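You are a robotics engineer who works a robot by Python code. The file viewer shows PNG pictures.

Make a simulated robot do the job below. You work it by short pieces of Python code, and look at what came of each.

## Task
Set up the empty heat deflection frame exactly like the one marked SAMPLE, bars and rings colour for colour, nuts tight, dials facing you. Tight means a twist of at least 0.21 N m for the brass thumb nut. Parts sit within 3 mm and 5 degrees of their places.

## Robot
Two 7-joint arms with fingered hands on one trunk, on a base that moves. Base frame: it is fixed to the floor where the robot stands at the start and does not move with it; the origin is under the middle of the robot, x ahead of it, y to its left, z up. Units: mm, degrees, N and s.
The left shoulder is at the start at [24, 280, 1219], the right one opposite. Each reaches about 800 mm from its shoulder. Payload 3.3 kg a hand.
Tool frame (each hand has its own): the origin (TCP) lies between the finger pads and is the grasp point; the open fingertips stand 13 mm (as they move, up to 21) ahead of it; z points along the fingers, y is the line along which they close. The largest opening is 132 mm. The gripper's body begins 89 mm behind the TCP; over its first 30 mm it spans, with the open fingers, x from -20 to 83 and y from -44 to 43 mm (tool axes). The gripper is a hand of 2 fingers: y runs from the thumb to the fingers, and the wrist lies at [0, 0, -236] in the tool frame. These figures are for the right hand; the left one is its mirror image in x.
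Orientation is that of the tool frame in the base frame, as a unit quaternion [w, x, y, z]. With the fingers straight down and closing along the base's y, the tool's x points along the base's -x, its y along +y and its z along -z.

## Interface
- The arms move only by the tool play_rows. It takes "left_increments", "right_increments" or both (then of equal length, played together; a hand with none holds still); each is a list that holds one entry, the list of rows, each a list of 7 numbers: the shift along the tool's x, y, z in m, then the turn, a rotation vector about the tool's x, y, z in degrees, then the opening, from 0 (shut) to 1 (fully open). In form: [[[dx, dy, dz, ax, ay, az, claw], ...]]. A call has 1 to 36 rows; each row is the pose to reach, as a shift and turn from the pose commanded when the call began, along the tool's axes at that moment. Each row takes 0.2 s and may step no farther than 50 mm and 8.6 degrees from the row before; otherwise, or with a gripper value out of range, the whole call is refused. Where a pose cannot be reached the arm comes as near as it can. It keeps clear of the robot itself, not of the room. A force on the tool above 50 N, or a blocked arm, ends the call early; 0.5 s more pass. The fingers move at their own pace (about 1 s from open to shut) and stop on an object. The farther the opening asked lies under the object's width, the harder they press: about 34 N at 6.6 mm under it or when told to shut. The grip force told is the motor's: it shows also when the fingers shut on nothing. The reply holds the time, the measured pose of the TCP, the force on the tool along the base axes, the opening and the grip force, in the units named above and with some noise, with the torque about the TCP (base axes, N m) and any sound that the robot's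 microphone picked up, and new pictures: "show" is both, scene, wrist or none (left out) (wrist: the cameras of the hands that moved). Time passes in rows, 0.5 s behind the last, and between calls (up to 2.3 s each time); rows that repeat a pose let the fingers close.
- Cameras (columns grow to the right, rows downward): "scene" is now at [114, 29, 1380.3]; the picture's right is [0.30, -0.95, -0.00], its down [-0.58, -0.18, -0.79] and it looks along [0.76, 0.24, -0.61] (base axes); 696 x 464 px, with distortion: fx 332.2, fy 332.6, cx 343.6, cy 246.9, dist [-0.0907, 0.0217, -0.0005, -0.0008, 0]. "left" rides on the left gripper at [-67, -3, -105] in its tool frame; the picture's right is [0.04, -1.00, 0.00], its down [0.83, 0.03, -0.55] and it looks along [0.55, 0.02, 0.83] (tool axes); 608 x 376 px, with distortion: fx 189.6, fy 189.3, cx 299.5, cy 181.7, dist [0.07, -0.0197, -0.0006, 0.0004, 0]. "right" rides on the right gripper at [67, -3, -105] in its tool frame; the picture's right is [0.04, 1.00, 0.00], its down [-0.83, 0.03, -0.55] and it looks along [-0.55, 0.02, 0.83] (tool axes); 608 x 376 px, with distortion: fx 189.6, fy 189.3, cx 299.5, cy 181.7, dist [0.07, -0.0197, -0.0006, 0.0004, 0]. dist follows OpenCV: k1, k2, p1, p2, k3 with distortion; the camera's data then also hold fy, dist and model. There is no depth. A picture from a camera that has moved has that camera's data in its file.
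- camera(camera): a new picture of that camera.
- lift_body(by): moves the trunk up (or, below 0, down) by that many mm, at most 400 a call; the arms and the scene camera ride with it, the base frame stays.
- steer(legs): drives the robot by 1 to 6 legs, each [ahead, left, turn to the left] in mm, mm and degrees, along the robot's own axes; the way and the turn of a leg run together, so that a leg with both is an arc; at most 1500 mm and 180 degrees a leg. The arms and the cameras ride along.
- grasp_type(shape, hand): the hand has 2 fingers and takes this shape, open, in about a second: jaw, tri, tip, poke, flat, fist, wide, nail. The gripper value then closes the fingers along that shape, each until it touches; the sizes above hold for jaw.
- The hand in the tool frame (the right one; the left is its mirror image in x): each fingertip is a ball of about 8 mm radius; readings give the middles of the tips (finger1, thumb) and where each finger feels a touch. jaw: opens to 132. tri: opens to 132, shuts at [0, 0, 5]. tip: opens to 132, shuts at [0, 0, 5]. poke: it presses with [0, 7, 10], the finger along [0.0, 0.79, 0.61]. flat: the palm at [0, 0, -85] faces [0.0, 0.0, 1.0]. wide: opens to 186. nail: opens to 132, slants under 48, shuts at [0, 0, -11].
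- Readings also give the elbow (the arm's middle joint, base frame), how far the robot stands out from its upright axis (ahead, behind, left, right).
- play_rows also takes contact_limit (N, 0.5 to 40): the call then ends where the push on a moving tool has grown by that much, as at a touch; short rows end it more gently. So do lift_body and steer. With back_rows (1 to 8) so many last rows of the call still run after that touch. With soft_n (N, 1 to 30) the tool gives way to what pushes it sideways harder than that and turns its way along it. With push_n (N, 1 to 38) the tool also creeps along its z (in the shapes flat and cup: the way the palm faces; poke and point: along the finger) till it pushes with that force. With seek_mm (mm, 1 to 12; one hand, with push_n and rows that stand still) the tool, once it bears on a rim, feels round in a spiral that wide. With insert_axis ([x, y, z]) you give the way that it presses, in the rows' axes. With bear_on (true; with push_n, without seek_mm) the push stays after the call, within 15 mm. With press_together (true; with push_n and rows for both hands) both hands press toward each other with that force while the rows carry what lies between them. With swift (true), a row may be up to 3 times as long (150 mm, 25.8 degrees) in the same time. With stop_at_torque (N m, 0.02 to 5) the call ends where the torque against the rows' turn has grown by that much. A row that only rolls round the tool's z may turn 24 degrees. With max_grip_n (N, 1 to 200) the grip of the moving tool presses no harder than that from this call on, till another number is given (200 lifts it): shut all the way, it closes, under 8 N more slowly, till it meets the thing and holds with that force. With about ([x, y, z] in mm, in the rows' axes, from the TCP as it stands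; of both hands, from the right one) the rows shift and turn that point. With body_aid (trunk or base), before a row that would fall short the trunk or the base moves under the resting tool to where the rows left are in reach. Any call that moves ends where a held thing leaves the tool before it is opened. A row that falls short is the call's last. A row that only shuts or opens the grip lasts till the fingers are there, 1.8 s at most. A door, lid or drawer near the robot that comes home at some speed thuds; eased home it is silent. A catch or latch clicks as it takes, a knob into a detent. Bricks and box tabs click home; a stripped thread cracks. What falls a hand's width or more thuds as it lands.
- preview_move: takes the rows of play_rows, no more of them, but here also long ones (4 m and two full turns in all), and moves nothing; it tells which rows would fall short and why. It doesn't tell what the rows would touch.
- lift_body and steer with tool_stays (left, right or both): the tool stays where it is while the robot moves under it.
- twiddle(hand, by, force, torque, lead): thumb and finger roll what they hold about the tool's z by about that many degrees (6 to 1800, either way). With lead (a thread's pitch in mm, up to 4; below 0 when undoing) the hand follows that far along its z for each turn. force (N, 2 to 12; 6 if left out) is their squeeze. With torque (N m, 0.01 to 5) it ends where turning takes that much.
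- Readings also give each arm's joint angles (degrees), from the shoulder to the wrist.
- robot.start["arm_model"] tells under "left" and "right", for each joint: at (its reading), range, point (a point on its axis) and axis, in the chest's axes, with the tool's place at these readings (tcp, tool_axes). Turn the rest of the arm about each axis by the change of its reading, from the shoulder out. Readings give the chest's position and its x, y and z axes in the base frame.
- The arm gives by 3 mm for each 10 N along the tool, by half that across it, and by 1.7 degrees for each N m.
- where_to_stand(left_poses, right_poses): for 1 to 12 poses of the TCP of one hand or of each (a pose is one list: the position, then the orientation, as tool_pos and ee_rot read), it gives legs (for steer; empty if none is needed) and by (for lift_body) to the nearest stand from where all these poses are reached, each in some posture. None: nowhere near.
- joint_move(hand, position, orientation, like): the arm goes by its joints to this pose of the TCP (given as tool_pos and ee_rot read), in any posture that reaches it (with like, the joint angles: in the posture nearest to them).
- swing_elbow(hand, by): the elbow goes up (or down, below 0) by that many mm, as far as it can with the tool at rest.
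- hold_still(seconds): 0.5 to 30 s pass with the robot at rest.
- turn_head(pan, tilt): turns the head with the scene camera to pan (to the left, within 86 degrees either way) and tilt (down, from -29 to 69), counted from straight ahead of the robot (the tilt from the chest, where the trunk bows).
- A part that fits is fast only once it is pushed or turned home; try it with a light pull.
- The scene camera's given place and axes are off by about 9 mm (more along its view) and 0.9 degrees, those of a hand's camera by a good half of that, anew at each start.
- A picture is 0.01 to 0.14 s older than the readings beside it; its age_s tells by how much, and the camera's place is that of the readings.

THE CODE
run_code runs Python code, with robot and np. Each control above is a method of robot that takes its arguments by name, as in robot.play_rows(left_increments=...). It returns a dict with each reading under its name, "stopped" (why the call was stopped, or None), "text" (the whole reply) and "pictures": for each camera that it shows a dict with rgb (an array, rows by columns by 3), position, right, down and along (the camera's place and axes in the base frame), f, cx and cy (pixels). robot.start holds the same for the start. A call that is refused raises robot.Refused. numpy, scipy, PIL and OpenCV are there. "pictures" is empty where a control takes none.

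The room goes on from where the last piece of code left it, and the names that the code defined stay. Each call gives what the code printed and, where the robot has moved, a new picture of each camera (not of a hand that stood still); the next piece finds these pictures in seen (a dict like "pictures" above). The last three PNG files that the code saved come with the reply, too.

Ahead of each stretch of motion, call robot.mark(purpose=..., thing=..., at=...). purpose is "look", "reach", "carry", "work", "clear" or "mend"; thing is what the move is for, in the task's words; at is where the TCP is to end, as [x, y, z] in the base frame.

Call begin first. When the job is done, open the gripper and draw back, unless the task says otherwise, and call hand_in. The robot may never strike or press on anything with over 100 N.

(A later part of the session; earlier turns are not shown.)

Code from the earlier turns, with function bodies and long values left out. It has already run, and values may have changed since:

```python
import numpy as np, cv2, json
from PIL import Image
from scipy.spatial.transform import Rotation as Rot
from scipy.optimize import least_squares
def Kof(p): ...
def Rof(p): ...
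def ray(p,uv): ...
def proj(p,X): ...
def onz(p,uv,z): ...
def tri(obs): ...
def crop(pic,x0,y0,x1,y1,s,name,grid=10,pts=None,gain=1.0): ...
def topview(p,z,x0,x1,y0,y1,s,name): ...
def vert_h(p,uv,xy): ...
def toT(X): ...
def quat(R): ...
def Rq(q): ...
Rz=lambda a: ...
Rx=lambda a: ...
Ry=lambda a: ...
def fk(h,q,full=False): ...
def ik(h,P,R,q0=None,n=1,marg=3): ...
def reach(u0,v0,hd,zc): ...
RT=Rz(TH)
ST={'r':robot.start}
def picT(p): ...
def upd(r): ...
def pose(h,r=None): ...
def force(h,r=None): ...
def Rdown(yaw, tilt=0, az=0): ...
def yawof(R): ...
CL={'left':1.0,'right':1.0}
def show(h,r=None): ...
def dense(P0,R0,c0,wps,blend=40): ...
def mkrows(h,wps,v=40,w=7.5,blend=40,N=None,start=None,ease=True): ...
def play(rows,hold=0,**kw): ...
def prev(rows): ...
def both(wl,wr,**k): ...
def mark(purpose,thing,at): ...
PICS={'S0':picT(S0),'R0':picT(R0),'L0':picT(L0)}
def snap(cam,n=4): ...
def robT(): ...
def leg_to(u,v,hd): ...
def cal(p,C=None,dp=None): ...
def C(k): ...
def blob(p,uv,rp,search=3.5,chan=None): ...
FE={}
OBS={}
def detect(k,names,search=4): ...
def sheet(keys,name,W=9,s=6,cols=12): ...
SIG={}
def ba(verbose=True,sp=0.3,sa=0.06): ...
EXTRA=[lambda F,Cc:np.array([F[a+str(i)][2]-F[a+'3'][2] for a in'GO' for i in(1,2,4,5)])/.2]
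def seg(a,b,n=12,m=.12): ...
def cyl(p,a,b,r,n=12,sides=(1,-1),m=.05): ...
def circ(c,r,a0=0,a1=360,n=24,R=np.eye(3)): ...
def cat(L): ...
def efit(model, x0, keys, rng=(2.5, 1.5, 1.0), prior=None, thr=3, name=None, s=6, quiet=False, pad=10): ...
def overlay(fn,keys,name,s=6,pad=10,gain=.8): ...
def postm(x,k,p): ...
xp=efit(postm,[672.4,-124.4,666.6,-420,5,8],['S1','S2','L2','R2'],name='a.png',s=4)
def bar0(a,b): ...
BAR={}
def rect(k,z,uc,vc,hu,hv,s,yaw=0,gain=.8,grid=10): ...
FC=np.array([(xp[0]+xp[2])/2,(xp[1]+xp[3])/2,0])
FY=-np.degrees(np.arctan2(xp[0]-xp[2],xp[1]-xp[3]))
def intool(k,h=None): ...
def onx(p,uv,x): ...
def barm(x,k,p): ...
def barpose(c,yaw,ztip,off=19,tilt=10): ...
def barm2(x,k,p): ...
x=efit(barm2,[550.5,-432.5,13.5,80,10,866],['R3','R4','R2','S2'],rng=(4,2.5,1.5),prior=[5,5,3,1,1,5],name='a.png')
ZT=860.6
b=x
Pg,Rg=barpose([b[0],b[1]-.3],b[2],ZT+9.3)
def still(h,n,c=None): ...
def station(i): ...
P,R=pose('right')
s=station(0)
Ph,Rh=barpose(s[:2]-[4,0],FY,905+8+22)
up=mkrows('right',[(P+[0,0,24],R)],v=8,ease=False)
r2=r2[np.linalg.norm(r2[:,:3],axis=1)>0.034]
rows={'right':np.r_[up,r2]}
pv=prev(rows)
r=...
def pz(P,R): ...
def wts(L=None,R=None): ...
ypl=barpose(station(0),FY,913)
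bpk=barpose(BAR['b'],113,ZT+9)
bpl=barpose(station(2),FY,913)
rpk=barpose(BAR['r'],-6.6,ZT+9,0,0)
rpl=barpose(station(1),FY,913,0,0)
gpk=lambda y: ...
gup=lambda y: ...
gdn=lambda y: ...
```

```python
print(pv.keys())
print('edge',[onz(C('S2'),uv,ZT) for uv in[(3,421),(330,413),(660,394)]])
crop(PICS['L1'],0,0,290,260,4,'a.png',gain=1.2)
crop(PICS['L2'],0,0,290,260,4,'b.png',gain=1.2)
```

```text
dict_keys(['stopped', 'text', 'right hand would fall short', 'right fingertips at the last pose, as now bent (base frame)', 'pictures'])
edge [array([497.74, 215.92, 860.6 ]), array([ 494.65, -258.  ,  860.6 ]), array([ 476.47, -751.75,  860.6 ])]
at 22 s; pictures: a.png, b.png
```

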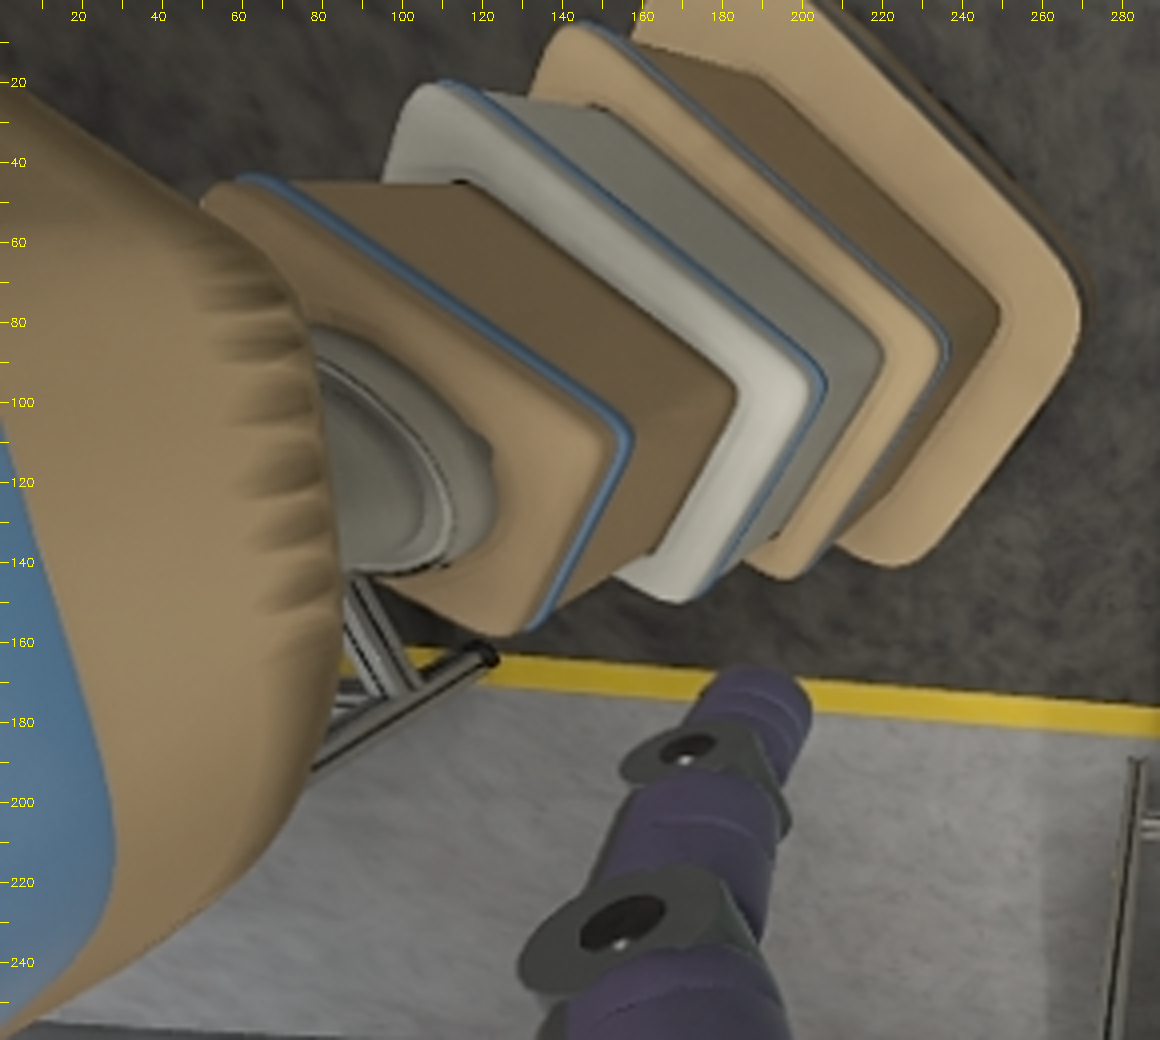

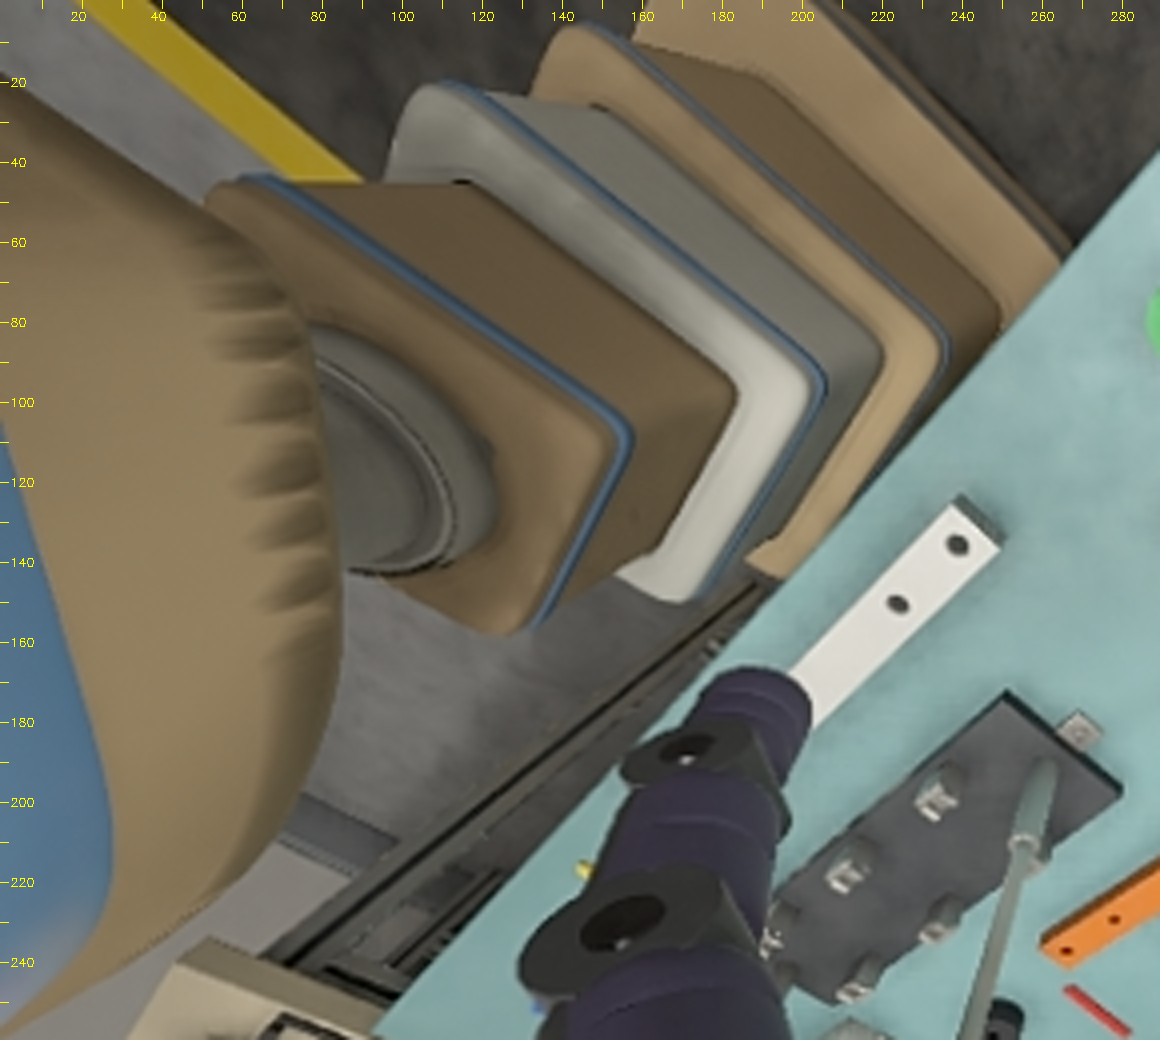

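```python
for a,b_ in[((326,195),(157,108)),((385,194),(133,156)),((313,158),(205,95)),((303,131),(237,87)),((287,102),(269,80))]:
    X,e=tri([(C('L0'),a),(C('L1'),b_)]);print(RT@X,e)
print('leg foot R',onz(C('S1'),(460,420),0),'back L',onz(C('S1'),(228,300),0))
print('edge',[onz(C('L2'),uv,ZT) for uv in[(290,36),(200,135),(93,258)]])
crop(PICS['R1'],400,60,608,230,6,'a.png',gain=1.8)
crop(PICS['S1'],60,330,330,464,5,'b.png',gain=1.8)
```

```text
[ 93.7   91.72 797.24] [[-0.4, -0.5], [-1.0, 0.1]]
[ 92.74 -78.7  797.13] [[-0.8, -1.0], [-1.7, 0.4]]
[124.04 117.68 618.28] [[0.2, 0.2], [0.4, 0.0]]
[161.91 149.72 434.38] [[0.2, 0.3], [0.4, 0.0]]
[236.42 221.1  231.05] [[0.8, 1.1], [1.3, 0.2]]
leg foot R [ 515.   -711.19    0.  ] back L [1564.89  114.11    0.  ]
edge [array([496.3 , 151.68, 860.6 ]), array([ 484.95, -114.5 ,  860.6 ]), array([ 483.51, -754.32,  860.6 ])]
at 22 s; pictures: a.png, b.png
```

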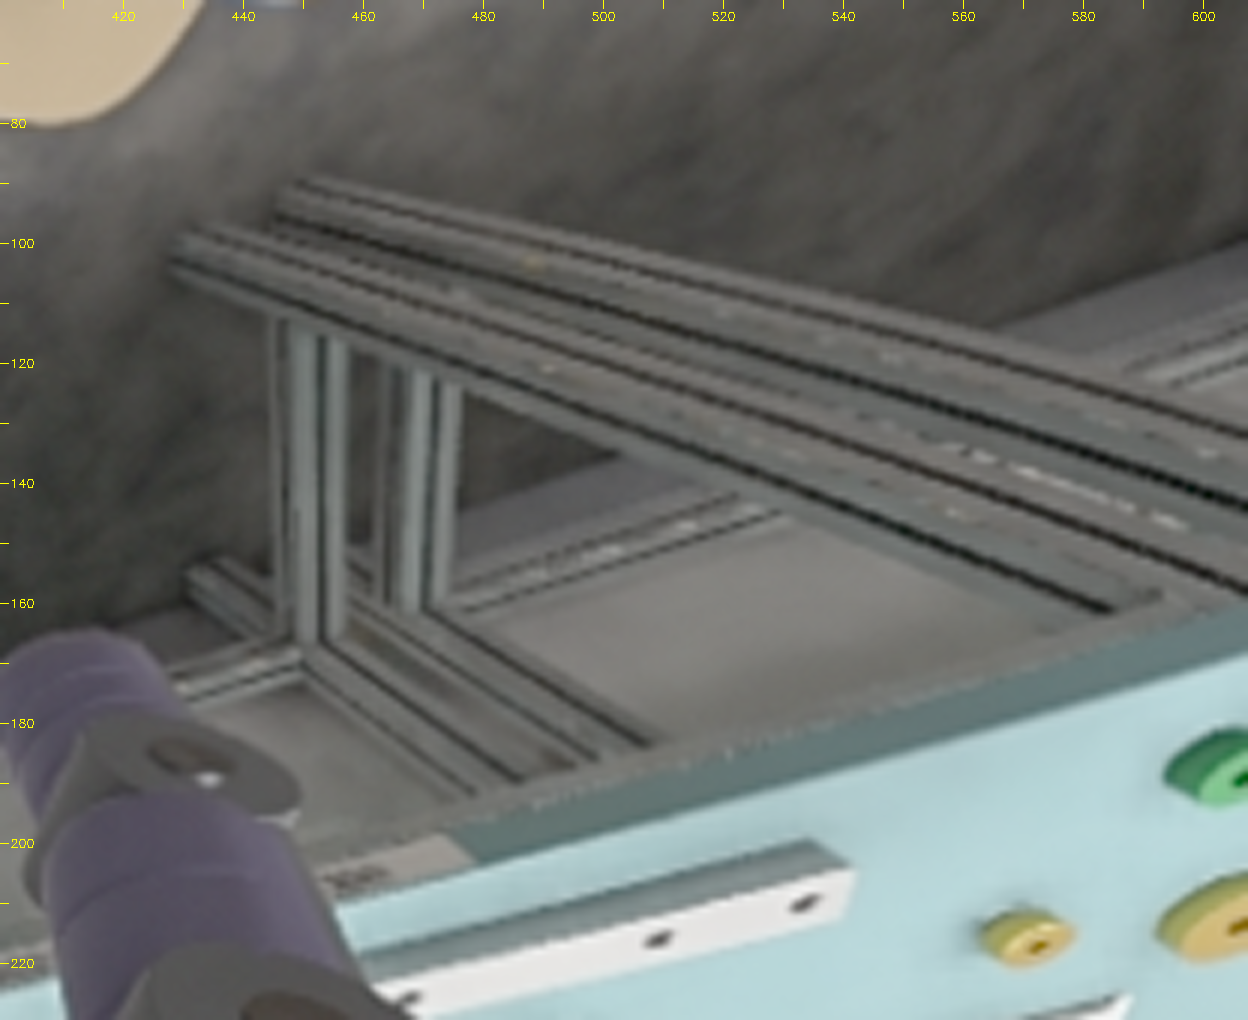

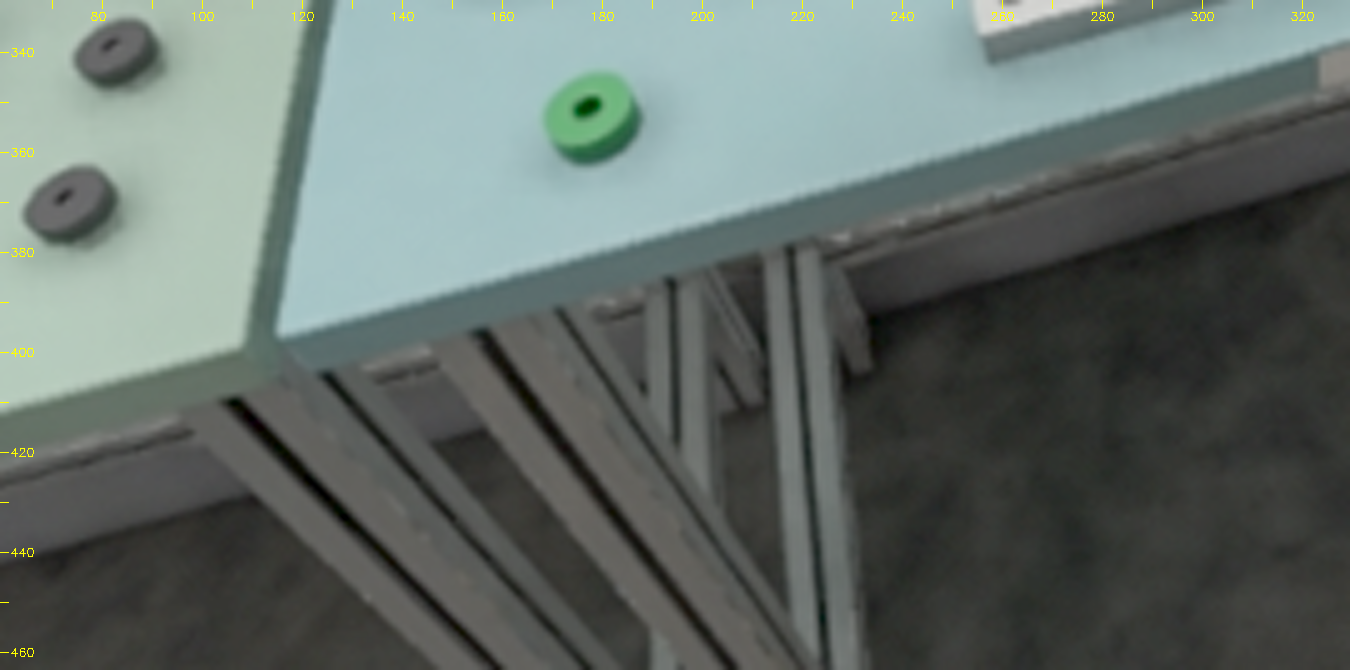

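```python
print('leg',onz(C('R1'),(428,104),0),onz(C('R1'),(432,97),0))
P,R=pose('right');mark('carry','yellow test bar',Ph)
rows={'right':[np.r_[R.T@[0,0,z]/1000,0,0,0,0] for z in (6,14,22,34,52,70,80)]}
r=play(rows);print(r['right_touch'])
if r['right_opening']>4 and r['stopped'] is None:
    r=upd(robot.steer(legs=[leg_to(343,-168,15)]));print(r['stopped'],robT());show('right');print(r['right_touch'],RT.T@r['right_elbow'])
    r=upd(robot.turn_head(pan=-33,tilt=58))
```

```text
leg [557.51 167.05   0.  ] [525.56 190.87   0.  ]
right P [ 534.15 -436.5   898.8 ] yaw 13.38 zaxis [9.85 2.26] F [0.85 0.6  0.1 ] T [ 0.04 -0.   -0.01] open 4.4 grip 3.4 q [115, -7, -146, 144, -36, -33, 119] stop None
[[0.6, 4.8, -3.4], [0.6, -6.4, -3.5]]
stopped in leg 1: the held thing left the tool; the commanded pose is now the measured one (np.float64(340.96621837471884), np.float64(-170.84073848834643), 15.199999999999996)
right P [ 609.82 -288.75  899.2 ] yaw 24.02 zaxis [9.26 4.  ] F [-0.68  0.92 -0.2 ] T [-0.02  0.03 -0.02] open 0.1 grip 4.1 q [115, -7, -146, 144, -36, -32, 118] stop stopped in leg 1: the held thing left the tool; the commanded pose is now the measured one
Traceback (most recent call last):
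  File "code25", line 7, in <module>
    r=upd(robot.steer(legs=[leg_to(343,-168,15)]));print(r['stopped'],robT());show('right');print(r['right_touch'],RT.T@r['right_elbow'])
                                                                                                  ~^^^^^^^^^^^^^^^
KeyError: 'right_touch'
at 27 s; pictures: scene, right, left
```

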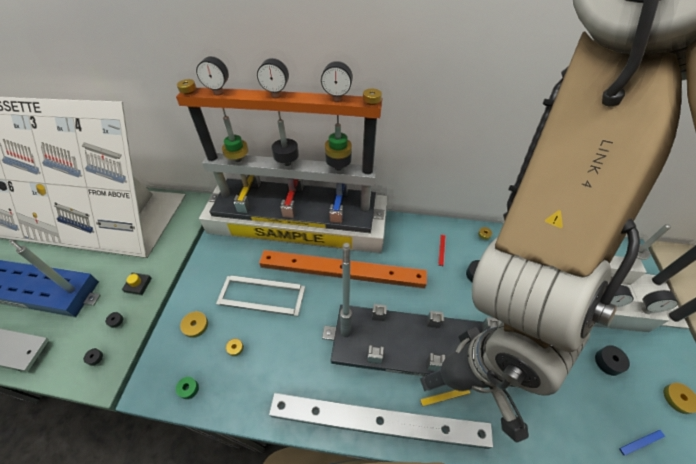

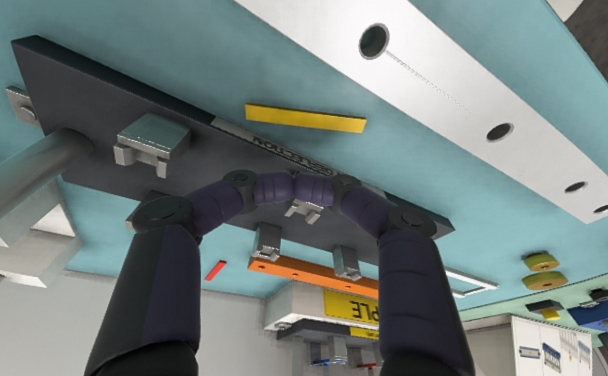

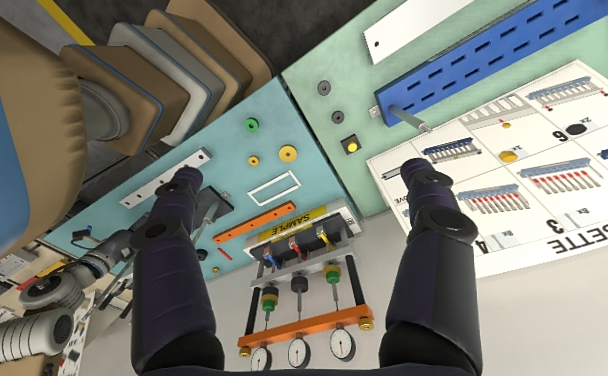

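```python
PICS['R5']=snap('right');PICS['S5']=snap('scene');PICS['L5']=snap('left')
detect('R5',['G5','G4','G3','G2','G1','O5','O4'],5) 
detect('S5',['G1','G2','G3','G4','G5','O1','O2','O4','O5','y1','g1','n1','b1','y2'],3);detect('S4',['G1','G2','G3','G4','G5','O1','O2','O3','O4','O5','y1','g1','n1','b2'],3)
detect('L5',['G1','G2','O1','O2','O3','O4','O5','y1','g1','n1'],3);detect('L4',['G1','G2','O1','O2','O3','O4','O5','y1','g1','n1'],3)
for k in [k for k in OBS if k[0] in('R5','S5','L5')]:print(k,(proj(C(k[0]),FE[k[1]])-OBS[k]).round(1),end=' ')
print();sheet([k for k in OBS if k[0] in('R5','S5','L5')],'a.png')
a=onz(C('R5'),(246,112),ZT+4);b_=onz(C('R5'),(365,126),ZT+4);print(a,b_)
d=b_-a;x=efit(barm2,[*(a+b_)[:2]/2,np.degrees(np.arctan2(d[1],d[0])),80,10,ZT+4],['R5'],rng=(4,2.5,1.5),prior=[5,5,3,1,1,.3],name='b.png')
Image.fromarray(rect('R5',ZT+4,600,-310,90,140,4)).save('c.png')
```

```text
('R5', 'G3') [2.7 1.5] ('R5', 'G2') [2.3 1. ] ('R5', 'G1') [1.4 0.8] ('R5', 'O5') [1.1 0.4] ('R5', 'O4') [1.2 0.5] ('S5', 'G1') [-0.1 -0.1] ('S5', 'G2') [-0.2  0. ] ('S5', 'G3') [-0.2 -0.1] ('S5', 'G4') [-0.2 -0.1] ('S5', 'G5') [-0.3 -0.2] ('S5', 'O1') [-0.1  0.1] ('S5', 'O2') [-0.1  0. ] ('S5', 'O4') [-0.2 -0.2] ('S5', 'O5') [-0.2  0.1] ('S5', 'y1') [-0.2 -0. ] ('S5', 'g1') [0.1 0.3] ('S5', 'n1') [-0.1 -0.1] ('S5', 'b1') [-0.2 -0. ] ('S5', 'y2') [-0.4 -0.1] ('L5', 'G1') [0. 0.] ('L5', 'G2') [ 0.2 -2.2] ('L5', 'O1') [0.3 0.2] ('L5', 'O2') [0.3 0.2] ('L5', 'O3') [0.1 0.1] ('L5', 'O4') [0.3 0.3] ('L5', 'O5') [0.2 0.3] ('L5', 'y1') [ 0.3 -0.1] ('L5', 'g1') [ 0.1 -0.5] ('L5', 'n1') [-0.   0.2] 
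[ 601.87 -330.    864.6 ] [ 574.45 -254.81  864.6 ]
fit [ 588.41 -292.94  109.8    79.77    9.93  864.59] sd [0.13 0.09 0.12 0.23 0.08 0.3 ] n 36 / 36 med px 0.02
at 27 s; pictures: a.png, b.png, c.png
```

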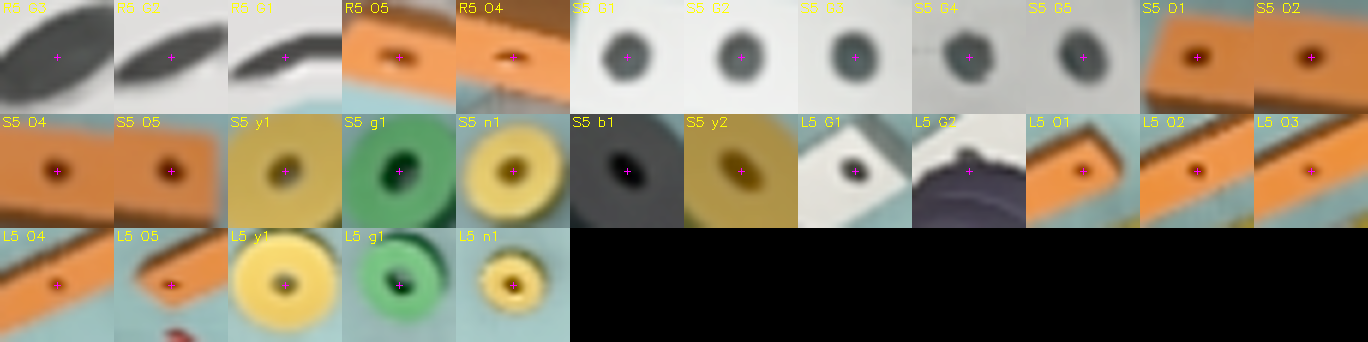

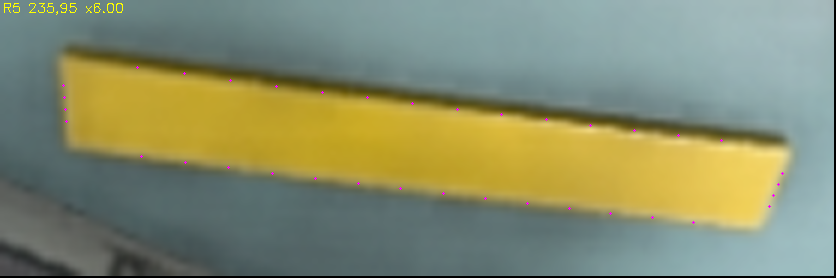

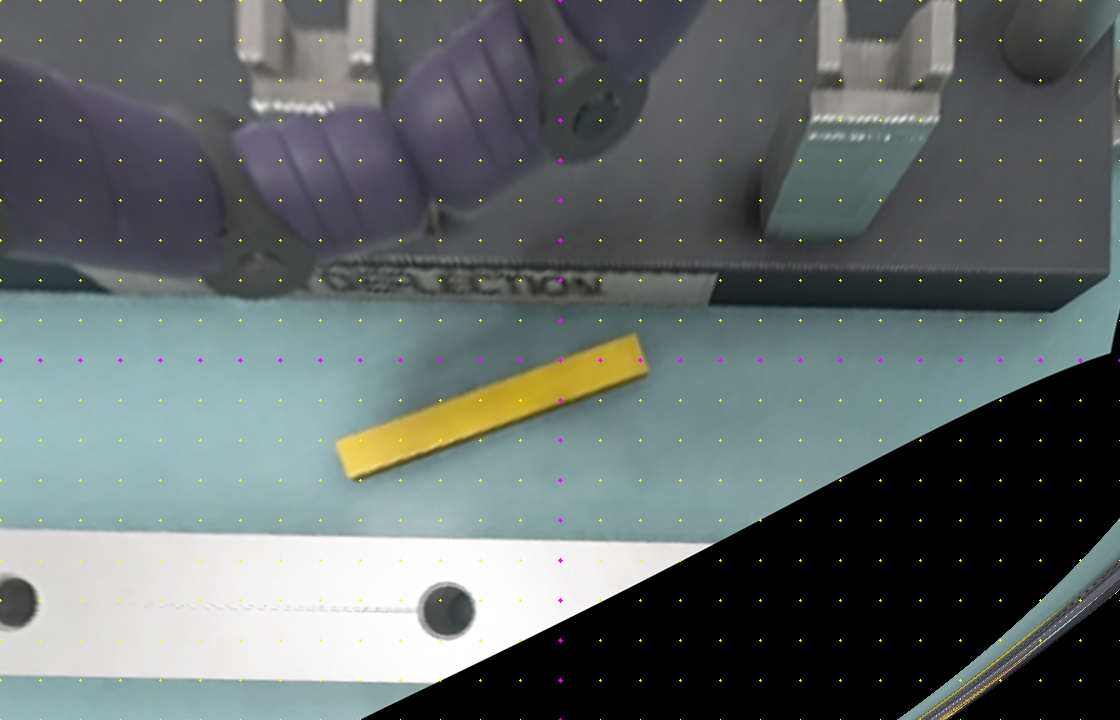

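```python
for kk in [('R5','G1'),('L5','G2'),('L5','g1'),('S5','g1')]:OBS.pop(kk,None)
OBS[('R5','G4')]=blob(C('R5'),(374,40),13,5);print(OBS[('R5','G4')])
for n in('G2','G3','G4'):SIG[('R5',n)]=.6
EXTRA.append(lambda F,Cc:(F['G3'][2]-880.6)/.7)
ba(['G1','G5','O1','O5','b1','b2','y2','n2'])
BAR['y']=efit(barm2,x,['R5'],prior=[5,5,3,1,1,.3])
crop(PICS['R2'],170,120,350,260,7,'a.png',gain=1.1)
for nm,a in dict(rod1=[('S2',(459,151)),('S1',(400.3,160.5))],rod2=[('S2',(501.3,150.5)),('S1',(424.4,157))],rod3=[('S2',(542.3,150.3)),('S1',(447,153.7))],
   col1=[('S2',(450,182)),('S1',(397.8,184.5))],col3=[('S2',(526.3,181)),('S1',(442.5,176.7))],bas1=[('S2',(444.8,197.3)),('S1',(397,195.7))],bas3=[('S2',(518.3,195.7)),('S1',(441,188))],
   sl1=[('S2',(602.3,198)),('S1',(488,173.5))],sl2=[('S2',(580.3,167.5)),('S1',(471,162.3))],rkA=[('S2',(425.5,192)),('S1',(383.7,195.5))],rkB=[('S2',(537.5,201)),('S1',(453,187.3))],rkC=[('S2',(559,240.5)),('S1',(473.5,204))],
   smpO=[('S2',(241,56)),('S1',(260.5,119.3))],smpD=[('S2',(185,42.5)),('S1',(230.3,110))],smpB=[('S2',(280.5,204.5)),('S1',(289.5,218))]).items():
    print(nm,tri([(C(k),uv) for k,uv in a]))
```

```text
[373.29  40.93]
scene [-0.61 -6.13  2.41 -0.4  -0.26  0.19] sd [0.81 1.04 0.88 0.08 0.08 0.08]
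left [ 0.36 -0.79 -0.51 -0.49  0.25 -0.12] sd [0.74 0.92 0.89 0.1  0.09 0.09]
right [ 2.54  0.9   6.25  0.07  0.32 -0.73] sd [0.77 0.82 0.77 0.08 0.07 0.09]
rms 0.11 bad {}
G1 [541.98 -42.8  880.44] [0.37 0.37 0.67] 12
G5 [ 536.19 -337.03  880.44] [0.68 0.61 0.67] 9
O1 [807.97  46.9  875.88] [0.64 0.67 0.76] 11
O5 [ 799.93 -247.47  875.95] [0.76 0.74 0.76] 10
b1 [ 670.39 -578.79  880.63] [1.09 0.9  0.87] 6
b2 [ 826.06 -366.99  880.67] [0.97 0.84 0.87] 6
y2 [ 618.71 -679.37  871.54] [1.2  0.98 1.04] 6
n2 [ 930.52 -392.6   873.45] [1.52 1.05 1.46] 2
fit [ 589.26 -292.64  109.9    79.77    9.95  864.59] sd [1.72 4.73 0.11 1.   0.08 0.3 ] n 28 / 36 med px 0.11
rod1 (array([ 849.98, -491.75, 1022.46]), [[-0.1, -0.1], [0.1, 0.0]])
rod2 (array([ 848.13, -566.17, 1022.72]), [[0.1, 0.1], [-0.1, -0.0]])
rod3 (array([ 847.44, -641.19, 1022.35]), [[0.1, 0.0], [-0.1, -0.0]])
col1 (array([ 861.67, -498.46,  943.5 ]), [[-0.2, -0.1], [0.2, 0.1]])
col3 (array([ 855.2 , -647.2 ,  946.02]), [[-0.3, -0.1], [0.2, 0.0]])
bas1 (array([ 852.01, -493.34,  913.15]), [[-0.1, -0.0], [0.0, 0.0]])
bas3 (array([ 852.06, -645.61,  910.05]), [[0.1, 0.1], [-0.1, -0.0]])
sl1 (array([ 769.69, -737.17,  980.37]), [[-0.3, -0.0], [0.2, -0.0]])
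sl2 (array([ 848.52, -737.89,  981.71]), [[0.1, 0.0], [-0.1, 0.0]])
rkA (array([ 871.42, -460.04,  910.42]), [[-0.0, -0.0], [0.0, 0.0]])
rkB (array([ 824.76, -668.54,  921.62]), [[-0.2, -0.1], [0.1, 0.0]])
rkC (array([ 735.1 , -676.02,  911.64]), [[0.1, 0.0], [-0.0, 0.0]])
smpO (array([ 938.09, -147.7 , 1148.45]), [[0.2, 0.6], [-0.2, -0.3]])
smpD (array([ 907.73,  -81.13, 1184.56]), [[-0.1, -0.3], [0.1, 0.2]])
smpB (array([ 860.16, -176.55,  905.4 ]), [[-0.2, -0.2], [0.1, 0.1]])
at 27 s; pictures: a.png
```

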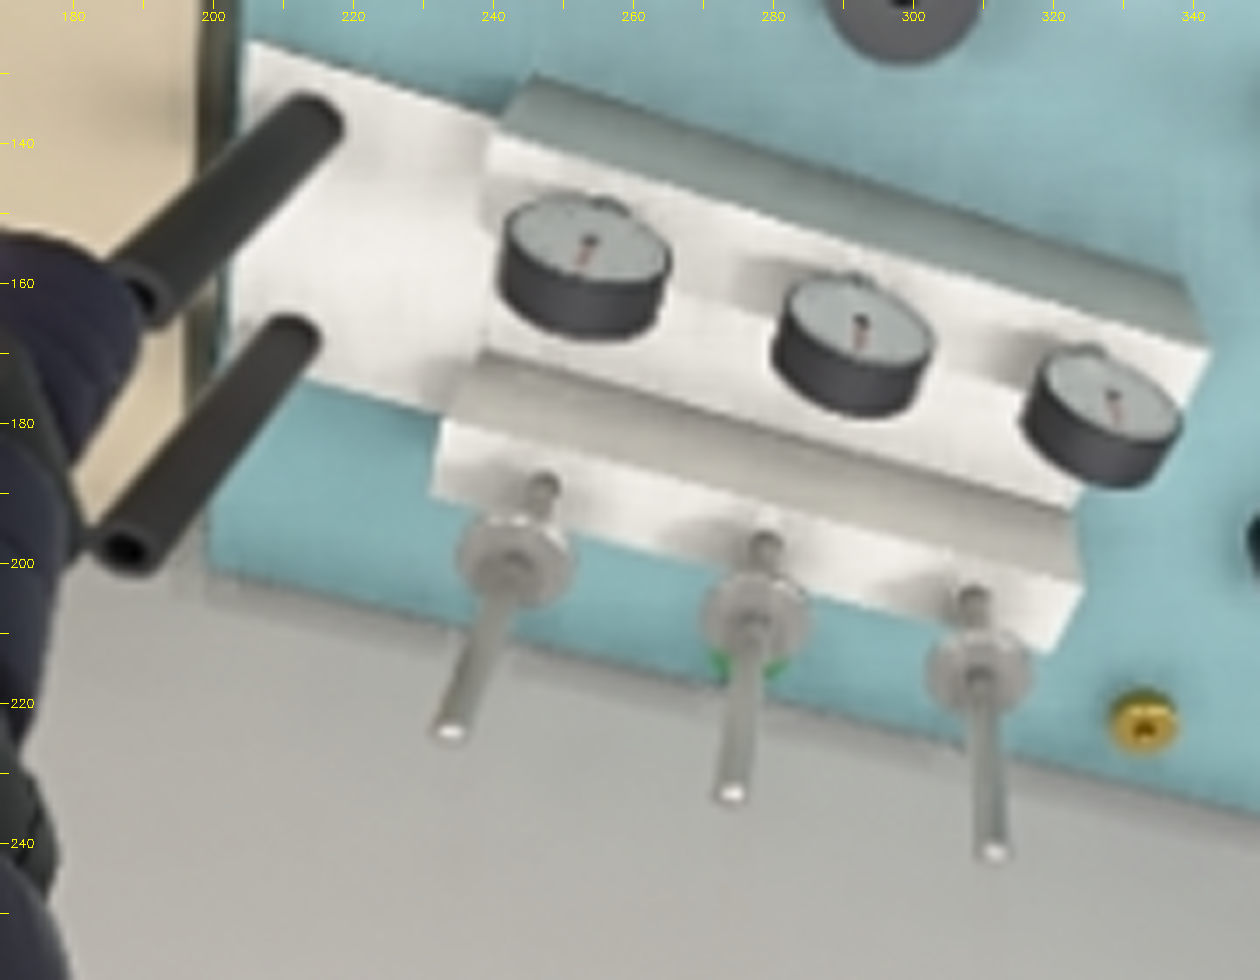

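```python
BAR['y']=efit(barm2,x,['R5'],rng=(5,3,1.5),prior=[5,5,3,1,1,.3])
BAR['b']=efit(barm2,[*BAR['b'][:3],80,10,ZT+4],['S2','S3','R2','S5'],rng=(3,2,1.5),prior=[5,5,3,1,1,.3])
BAR['r']=efit(barm2,[*BAR['r'][:3],80,10,ZT+4],['S2','S4','R2','S5','R3'],rng=(3,2,1.5),prior=[5,5,3,1,1,.3])
def postm(x,k,p):
    L=[]
    for i,(u,v) in enumerate((x[0:2],x[2:4])):
        if (k in('R2','L2','S5','L4') and i==1) or (k=='R3' and i==0):continue
        if k!='R3':L+=cyl(p,(u,v,962),(u,v,1078),x[4],20)
        L+=cyl(p,(u,v,885),(u,v,940),x[5],10)
    return L
xp=efit(postm,xp,['S1','S2','S4','S5','L2','R2','R3'],rng=(3,2,1.2))
FC=np.array([(xp[0]+xp[2])/2,(xp[1]+xp[3])/2,0]);FY=-np.degrees(np.arctan2(xp[0]-xp[2],xp[1]-xp[3]));print(FC,FY,np.hypot(xp[0]-xp[2],xp[1]-xp[3]))
def sbox(c,h,yaw=0):
    c=np.array(c,float);h=np.array(h,float);R=Rz(yaw)
    def f(X):q=np.abs((X-c)@R)-h;return np.linalg.norm(np.maximum(q,0),axis=1)+np.minimum(q.max(1),0)
    return f
def scyl(u,v,z0,z1,r):
    def f(X):q=np.c_[np.hypot(X[:,0]-u,X[:,1]-v)-r,np.abs(X[:,2]-(z0+z1)/2)-(z1-z0)/2];return np.linalg.norm(np.maximum(q,0),axis=1)+np.minimum(q.max(1),0)
    return f
def fr(du,dv,z=0):return FC+Rz(FY)@[du,dv,0]+[0,0,z]
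OB={'table':sbox((735,-270,ZT-15),(247,490,15),FY),'wall':sbox((1035,-270,1200),(50,2000,1200),FY),'plate':sbox(fr(0,0,ZT+7),(52,165,7),FY),
 'gray':sbox((539.1,-190,ZT+10),(15,165,10),-1.13),'orange':sbox((804,-100.3,ZT+8),(13,164,8),-1.56),'rackF':sbox((755,-570,886),(21,107,26),FY),'rackB':sbox((850,-567,886),(21,107,26),FY),
 'smpBase':sbox((917,15,883),(57,195,23),FY),'smpLow':sbox((917,15,930),(52,165,25),FY),'smpUp':sbox((917,15,1060),(22,168,150),FY),'white':sbox((708,13,ZT+3),(36,72,3),FY)}
for i,(u,v) in enumerate((xp[0:2],xp[2:4])):OB['postlo%d'%i]=scyl(u,v,ZT,950,9);OB['post%d'%i]=scyl(u,v,950,1115,5)
for i in range(3):
    for s_ in(-1,1):OB['sup%d%s'%(i,'f' if s_<0 else 'b')]=sbox(fr(38*s_,95.4*(1-i),893),(8,11,18),FY)
    OB['rod%d'%i]=scyl(850-1.5*i,-491.5-75*i,910,1023,4.5);OB['collar%d'%i]=scyl(850-1.5*i,-491.5-75*i,950,955,17);OB['dial%d'%i]=sbox((755-1.5*i,-493-75*i,940),(11,25,29),FY)
OB['sl1']=scyl(769.7,-737,ZT,981,8.5);OB['sl2']=scyl(848.5,-738,ZT,981,8.5)
for n,rr in dict(y1=22,y2=22,b1=22,b2=22,g1=15,n1=14,n2=14).items():OB[n]=scyl(FE[n][0],FE[n][1],ZT,FE[n][2],rr)
FE['g2']=onz(C('S4'),(455,198),875);print('g2',FE['g2']);OB['g2']=scyl(FE['g2'][0],FE['g2'][1],ZT,875,15)
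def finger(yt,zt):
    B=np.array([30,-90.]);Ls=(45.5,34.2,22.7)
    def ch(q):
        a=np.cumsum([q[0],q[1],.55*q[1]]);return np.vstack([B,B+np.cumsum(np.c_[-np.sin(a),np.cos(a)]*np.array(Ls)[:,None],0)])
    return ch(least_squares(lambda q:ch(q)[3]-[yt,zt],[-.4,.7]).x)
_HS={}
def handsph(h,op,shape):
    key=(h,round(op/2),shape)
    if key in _HS:return _HS[key]
    zt=5 if (shape!='nail' or op>=48) else np.interp(op,[0,30,48],[-12,-11,5]);J=finger(op/2+8,zt);S=[];rr=(13,11.5,9.5,8)
    for s_ in(1,-1):
        for i in range(3):
            for t in np.linspace(0,1,6):q=J[i]+(J[i+1]-J[i])*t;S.append([0,s_*q[0],q[1],rr[i]+(rr[i+1]-rr[i])*t])
    for y in(-22,-11,0,11,22):
        for z in(-107,-120):S.append([0,y,z,23])
    for z in range(-150,-215,-15):S.append([0,0,z,35])
    S.append([0,0,-236,54]);m=1 if h=='right' else -1
    for x_ in(35,50):S.append([m*x_,0,-122,9])
    for y in(-8,8):S.append([m*72,y-3,-112,17])
    _HS[key]=np.array(S,float);return _HS[key]
HELD={'left':None,'right':None}
def chest():r=ST['r'];return RT.T@np.array(r['chest position']),RT.T@np.array(r['chest axes']).T
def check(h,rows,skip=(),start=None,top=4,shape=None,q0=None):
    P0,R0=start or pose(h);rows=np.r_[[[0]*6+[CL[h]]],np.array(rows,float)];cp,cR=chest();q=np.array(ST['r'][h+'_joint angles'] if q0 is None else q0,float);best={};shape=shape or ST['r'][h+'_shape'];worst=0
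    for i in range(1,len(rows)):
        for t in(.25,.5,.75,1):
            w=rows[i-1]+(rows[i]-rows[i-1])*t;P=P0+R0@w[:3]*1000;R=R0@Rot.from_rotvec(np.radians(w[3:6])).as_matrix()
            S=handsph(h,max(w[6]*132,ST['r'][h+'_opening'] if w[6]<=CL[h] and ST['r'][h+'_finger_force']>1.5 else 0),shape);parts={'hand':(S[:,:3]@R.T+P,S[:,3])}
            if HELD[h] is not None:parts['held']=(HELD[h][:,:3]@R.T+P,HELD[h][:,3])
            if t==1:
                e,q=ik(h,cR.T@(P-cp),cR.T@R,q,marg=0);worst=max(worst,e);pts=fk(h,q,True)[2]@cR.T+cp;tt=np.linspace(0,1,7)[:,None]
                parts['arm']=(np.r_[pts[1]+(pts[3]-pts[1])*tt,pts[3]+(pts[5]-pts[3])*tt],np.r_[[62]*7,[62,58,55,52,50,50,50]])
            for pn,(X,rr) in parts.items():
                for n,f in OB.items():
                    if n in skip or (pn,n) in skip:continue
                    d=(f(X)-rr).min()
                    if d<best.get((pn,n),(1e9,))[0]:best[(pn,n)]=(d,i)
    o=sorted(best.items(),key=lambda a:a[1][0]);print('clear:',', '.join(f'{a[0]}/{a[1]} {d:.0f}@{i}' for a,(d,i) in o[:top]),'| rows',len(rows)-1,'ik',round(worst,1),'q',q.round().astype(int).tolist());return o[0][1][0]
def go(h,wps,skip=(),minc=2,dry=False,rows=None,mk={},**kw):
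    rows=mkrows(h,wps,**mk) if rows is None else np.array(rows,float);c=check(h,rows,skip);pv=robot.preview_move(**{h+'_increments':[rows.tolist()]})
    ok='every row is in reach' in pv['text']
    if not ok:print(pv['text'].split('\n')[0])
    if dry:return ok and c>=minc
    if not ok or c<minc:raise RuntimeError('not played')
    P0,R0=pose(h);Pt=P0+R0@rows[-1,:3]*1000;r=play({h:rows},**kw);e=pose(h)[0]-Pt;print('   off',e,'touch',r.get(h+'_touch'),'elbow',(RT.T@r[h+'_elbow']).round())
    if 'contact_limit' not in kw and 'push_n' not in kw and (r['stopped'] or np.linalg.norm(e)>4):raise RuntimeError('did not arrive')
    return r
b=BAR['y']
wts(R=[([b[0],b[1],ZT+17],Rdown(20)),([558,-440,ZT+17],Rdown(0)),barpose([558,-440],90,ZT+9),barpose([558,-440],90,ZT+49),ypl,bpk,bpl,rpk,rpl])
print(ST['r']['trunk travel left (down, up)'],chest()[0])
```

```text
fit [ 588.61 -290.97  109.84   79.94    9.96  864.6 ] sd [0.13 0.09 0.12 0.23 0.08 0.3 ] n 36 / 36 med px 0.03
fit [ 547.72 -590.01  -66.7    79.22    9.9   864.56] sd [0.08 0.15 0.17 0.32 0.11 0.26] n 140 / 144 med px 0.25
fit [ 881.04 -299.24   -6.36   82.53    9.47  860.49] sd [0.2  0.07 0.18 0.31 0.14 0.14] n 164 / 180 med px 0.12
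fit [ 671.82 -124.07  665.69 -418.23    4.73    8.81] sd [0.05 0.04 0.13 0.07 0.03 0.04] n 532 / 560 med px 0.18
[ 668.75 -271.15    0.  ] -1.1940509493915599 294.2275381435244
g2 [ 934.86 -559.89  875.  ]
stand 341 -171 30 by 100.0
[-548.0, 213.0] [ 347.09 -165.48 1266.8 ]
at 27 s; pictures: scene
```

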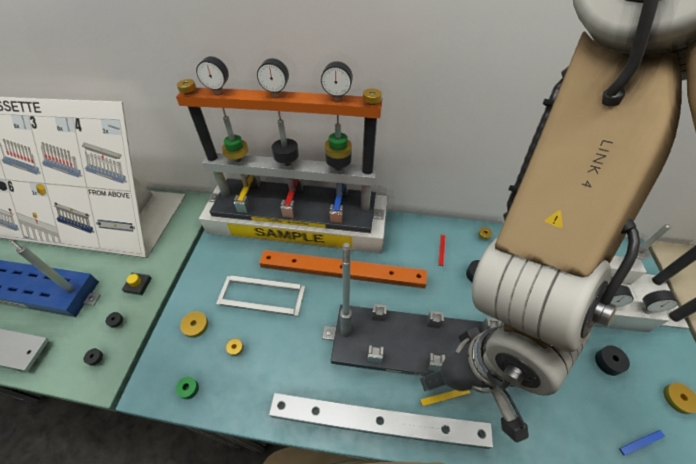

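```python
wts(R=[([b[0],b[1],ZT+17],Rdown(20)),([558,-440,ZT+17],Rdown(0)),barpose([558,-440],90,ZT+9),barpose([558,-440],90,ZT+49),ypl,bpk,bpl])
wts(R=[([b[0],b[1],ZT+17],Rdown(20)),([558,-440,ZT+17],Rdown(0)),barpose([558,-440],90,ZT+9),barpose([558,-440],90,ZT+49)])
wts(R=[ypl]);wts(R=[bpk,bpl]);wts(R=[rpk,rpl]);wts(R=[gpk(89),gup(89),gdn(89)])
P,R=pose('right')
for nm,(Pq,Rq_),op in [('press',([b[0],b[1],ZT+17],Rdown(20)),50),('mid',([583,-330,ZT+17],Rdown(0)),50),('mid2',([578,-405,ZT+17],Rdown(0)),50),('end',([558,-440,ZT+17],Rdown(0)),50),('pinch',barpose([558,-440],90,ZT+9),21),('ypl',ypl,14),('bpl',bpl,14)]:
    S=handsph('right',op,'nail');X=S[:,:3]@Rq_.T+Pq;print(nm,sorted([(round((f(X)-S[:,3]).min(),1),n) for n,f in OB.items()])[:4])
```

```text
stand 341 -171 15 by 100.0
stand 341 -171 15 by 100.0
stand 341 -171 15 by 0.0
stand 341 -171 15 by 100.0
stand 341 -171 15 by -200.0
stand 341 -171 15 by 0.0
press [(np.float64(4.0), 'table'), (np.float64(6.8), 'plate'), (np.float64(13.7), 'gray'), (np.float64(14.7), 'sup2f')]
mid [(np.float64(4.0), 'table'), (np.float64(22.2), 'gray'), (np.float64(23.5), 'plate'), (np.float64(26.9), 'sup2f')]
mid2 [(np.float64(4.0), 'table'), (np.float64(20.3), 'gray'), (np.float64(27.5), 'plate'), (np.float64(29.7), 'post1')]
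end [(np.float64(4.0), 'table'), (np.float64(33.8), 'gray'), (np.float64(47.7), 'plate'), (np.float64(50.9), 'post1')]
pinch [(np.float64(0.8), 'table'), (np.float64(22.1), 'plate'), (np.float64(51.3), 'postlo1'), (np.float64(66.7), 'post1')]
ypl [(np.float64(3.8), 'sup0f'), (np.float64(4.8), 'postlo0'), (np.float64(9.3), 'post0'), (np.float64(30.4), 'plate')]
bpl [(np.float64(3.7), 'sup2f'), (np.float64(4.9), 'postlo1'), (np.float64(9.3), 'post1'), (np.float64(30.4), 'plate')]
at 27 s; pictures: scene
```

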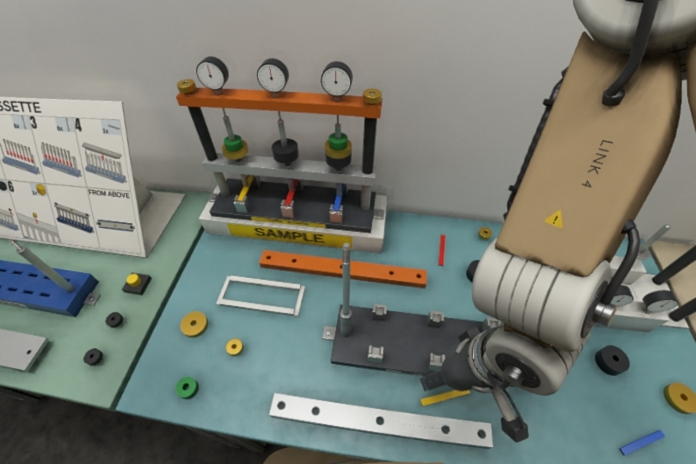

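```python
b=BAR['y'];Pp=np.array([b[0],b[1],ZT+4+13+7]);Rp=Rdown(b[2]-90)
mark('mend','yellow test bar',Pp)
r=upd(robot.lift_body(by=100,tool_stays='right'));show('right');CL['right']=0.0
r=go('right',[([594,-291,900],Rp,.2),(Pp,Rp,52/132)],mk=dict(v=15,w=4,blend=10),minc=0);print(r['right_fingertips'])
```

```text
right P [ 608.97 -287.57  898.4 ] yaw 24.02 zaxis [9.26 4.  ] F [ 0.71  0.58 -0.1 ] T [0.03 0.   0.02] open 0.1 grip 4.9 q [89, 2, -147, 127, -42, -41, 103] stop None
clear: hand/plate 8@6, hand/table 11@6, hand/sup1f 11@1, hand/gray 15@6 | rows 6 ik 0.2 q [88, 5, -145, 121, -39, -27, 100]
right P [ 588.8  -290.41  885.  ] yaw 19.95 zaxis [-0.08  0.24] F [-0.15 -0.52  0.5 ] T [-0.01 -0.03  0.02] open 51.4 grip 0.0 q [83, 11, -136, 122, -50, -29, 98] stop None
   off [0.19 0.56 0.4 ] touch None elbow [ 718. -393. 1309.]
[[-0.6, 32.6, -7.6], [0.3, -34.3, -8.8]]
at 31 s; pictures: scene, right, left
```

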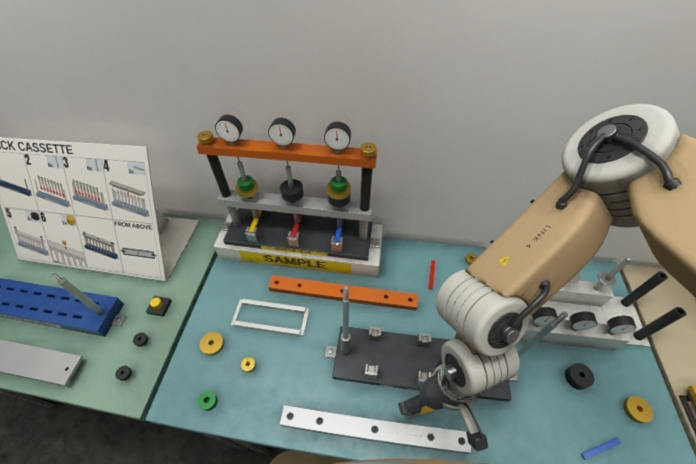

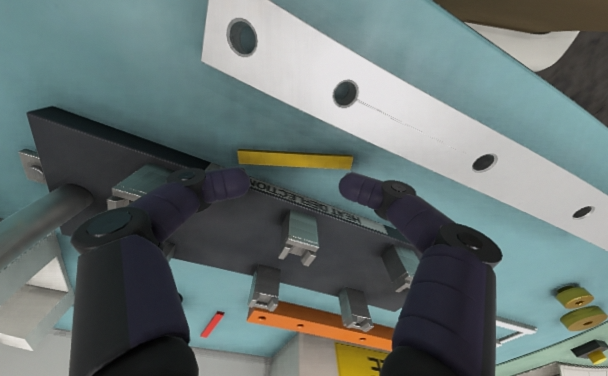

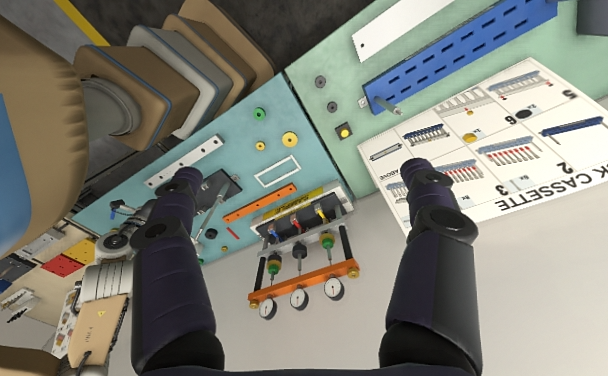

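```python
_HS.clear()
def handsph(h,op,shape):
    key=(h,round(op/2),shape)
    if key in _HS:return _HS[key]
    zt=5 if shape!='nail' else np.interp(op,[0,20,51,90,132],[-12.5,-11.5,-8.2,3,5]);J=finger(op/2+8,zt);S=[];rr=(13,11.5,9.5,8)
    for s_ in(1,-1):
        for i in range(3):
            for t in np.linspace(0,1,6):q=J[i]+(J[i+1]-J[i])*t;S.append([0,s_*q[0],q[1],rr[i]+(rr[i+1]-rr[i])*t])
    for y in(-22,-11,0,11,22):
        for z in(-107,-120):S.append([0,y,z,23])
    for z in range(-150,-215,-15):S.append([0,0,z,35])
    S.append([0,0,-236,54]);m=1 if h=='right' else -1
    for x_ in(35,50):S.append([m*x_,0,-122,9])
    for y in(-8,8):S.append([m*72,y-3,-112,17])
    _HS[key]=np.array(S,float);return _HS[key]
PICS['R6']=snap('right');PICS['S6']=snap('scene')
b=efit(barm2,BAR['y'],['R6'],rng=(5,3,1.5),prior=[5,5,3,1,1,.3]);assert abs(b[3]-80)<1.5 and abs(b[4]-10)<.7
Pp=np.array([b[0],b[1]+.8,864.5])
r=go('right',[(Pp+[0,0,12],Rp,32/132),(Pp,Rp,30/132)],mk=dict(v=8,w=4,blend=3),skip=['table'])
r=play(still('right',6),push_n=4);print(r.get('right_touch'),r.get('right_mean force'))
P,R=pose('right');z=P[2]
wp=[([584,-325,z],Rdown(5)),([580,-395,z],Rdown(0)),([558,-438,z],Rdown(0))]
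go('right',wp,mk=dict(v=12,w=4,blend=25),skip=['table'],dry=True)
```

```text
fit [ 589.38 -289.59  109.81   81.37   10.06  864.64] sd [0.16 0.09 0.15 0.25 0.11 0.31] n 36 / 36 med px 0.11
clear: hand/sup2f 7@5, hand/plate 7@5, hand/gray 13@5, hand/sup1f 31@4 | rows 5 ik 0.1 q [80, 11, -137, 116, -48, -29, 94]
right P [ 589.72 -290.37  864.  ] yaw 19.6 zaxis [-0.15 -0.21] F [ 0.38 -0.17 -0.6 ] T [0.03 0.02 0.01] open 31.1 grip 0.1 q [74, 16, -128, 116, -56, -31, 91] stop None
   off [ 0.34 -1.57 -0.5 ] touch None elbow [ 711. -420. 1270.]
right P [ 588.87 -288.05  861.7 ] yaw 19.6 zaxis [-0.15 -0.21] F [0.48 0.13 2.7 ] T [0.05 0.01 0.02] open 30.7 grip 0.1 q [74, 16, -128, 115, -56, -32, 91] stop None
[[0.2, 19.2, -2.8], [-0.8, -22.8, -2.8]] [-0.05, 0.08, 1.61]
clear: hand/sup2f 6@2, hand/plate 6@1, arm/post1 7@8, hand/gray 13@1 | rows 15 ik 0.2 q [70, 50, -138, 128, -38, -45, 76]
at 34 s; pictures: scene, right
```

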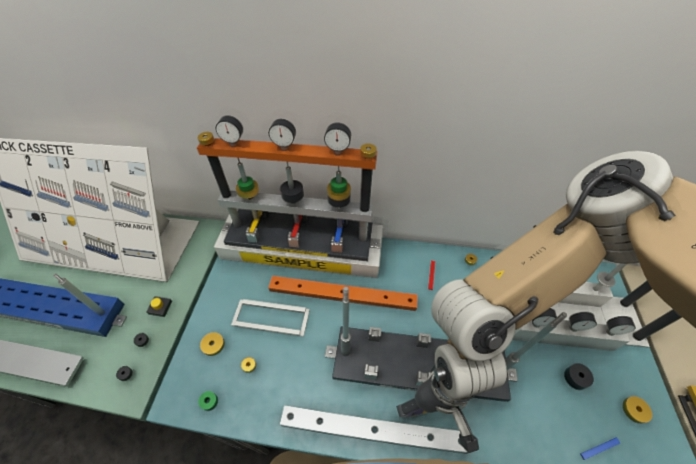

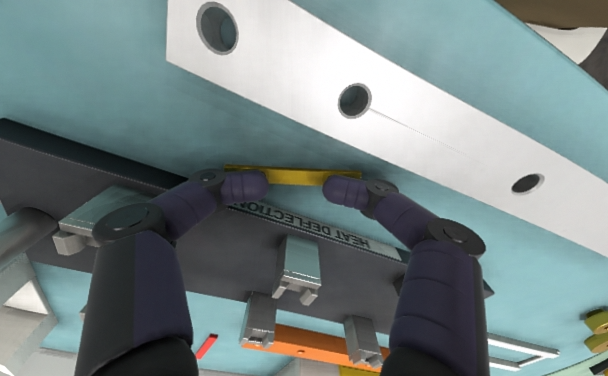

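```python
mark('mend','yellow test bar',[558,-438,z])
r=go('right',[([577,-312,z],Rdown(4)),([571,-362,z],Rdown(0))],mk=dict(v=10,w=4,blend=25),skip=['table'],push_n=4)
```

```text
clear: hand/plate 6@1, hand/sup2f 7@1, hand/gray 10@11, arm/post1 11@11 | rows 11 ik 0.2 q [71, 31, -132, 124, -52, -40, 100]
right P [ 572.01 -362.2   861.1 ] yaw 0.23 zaxis [0.11 0.33] F [0.93 1.18 2.2 ] T [ 0.07 -0.03  0.01] open 30.6 grip 0.0 q [70, 32, -131, 124, -52, -42, 99] stop None
   off [ 1.01 -0.2  -0.6 ] touch [[-1.7, 19.1, -3.3], None] elbow [ 695. -503. 1263.]
at 36 s; pictures: scene, right
```

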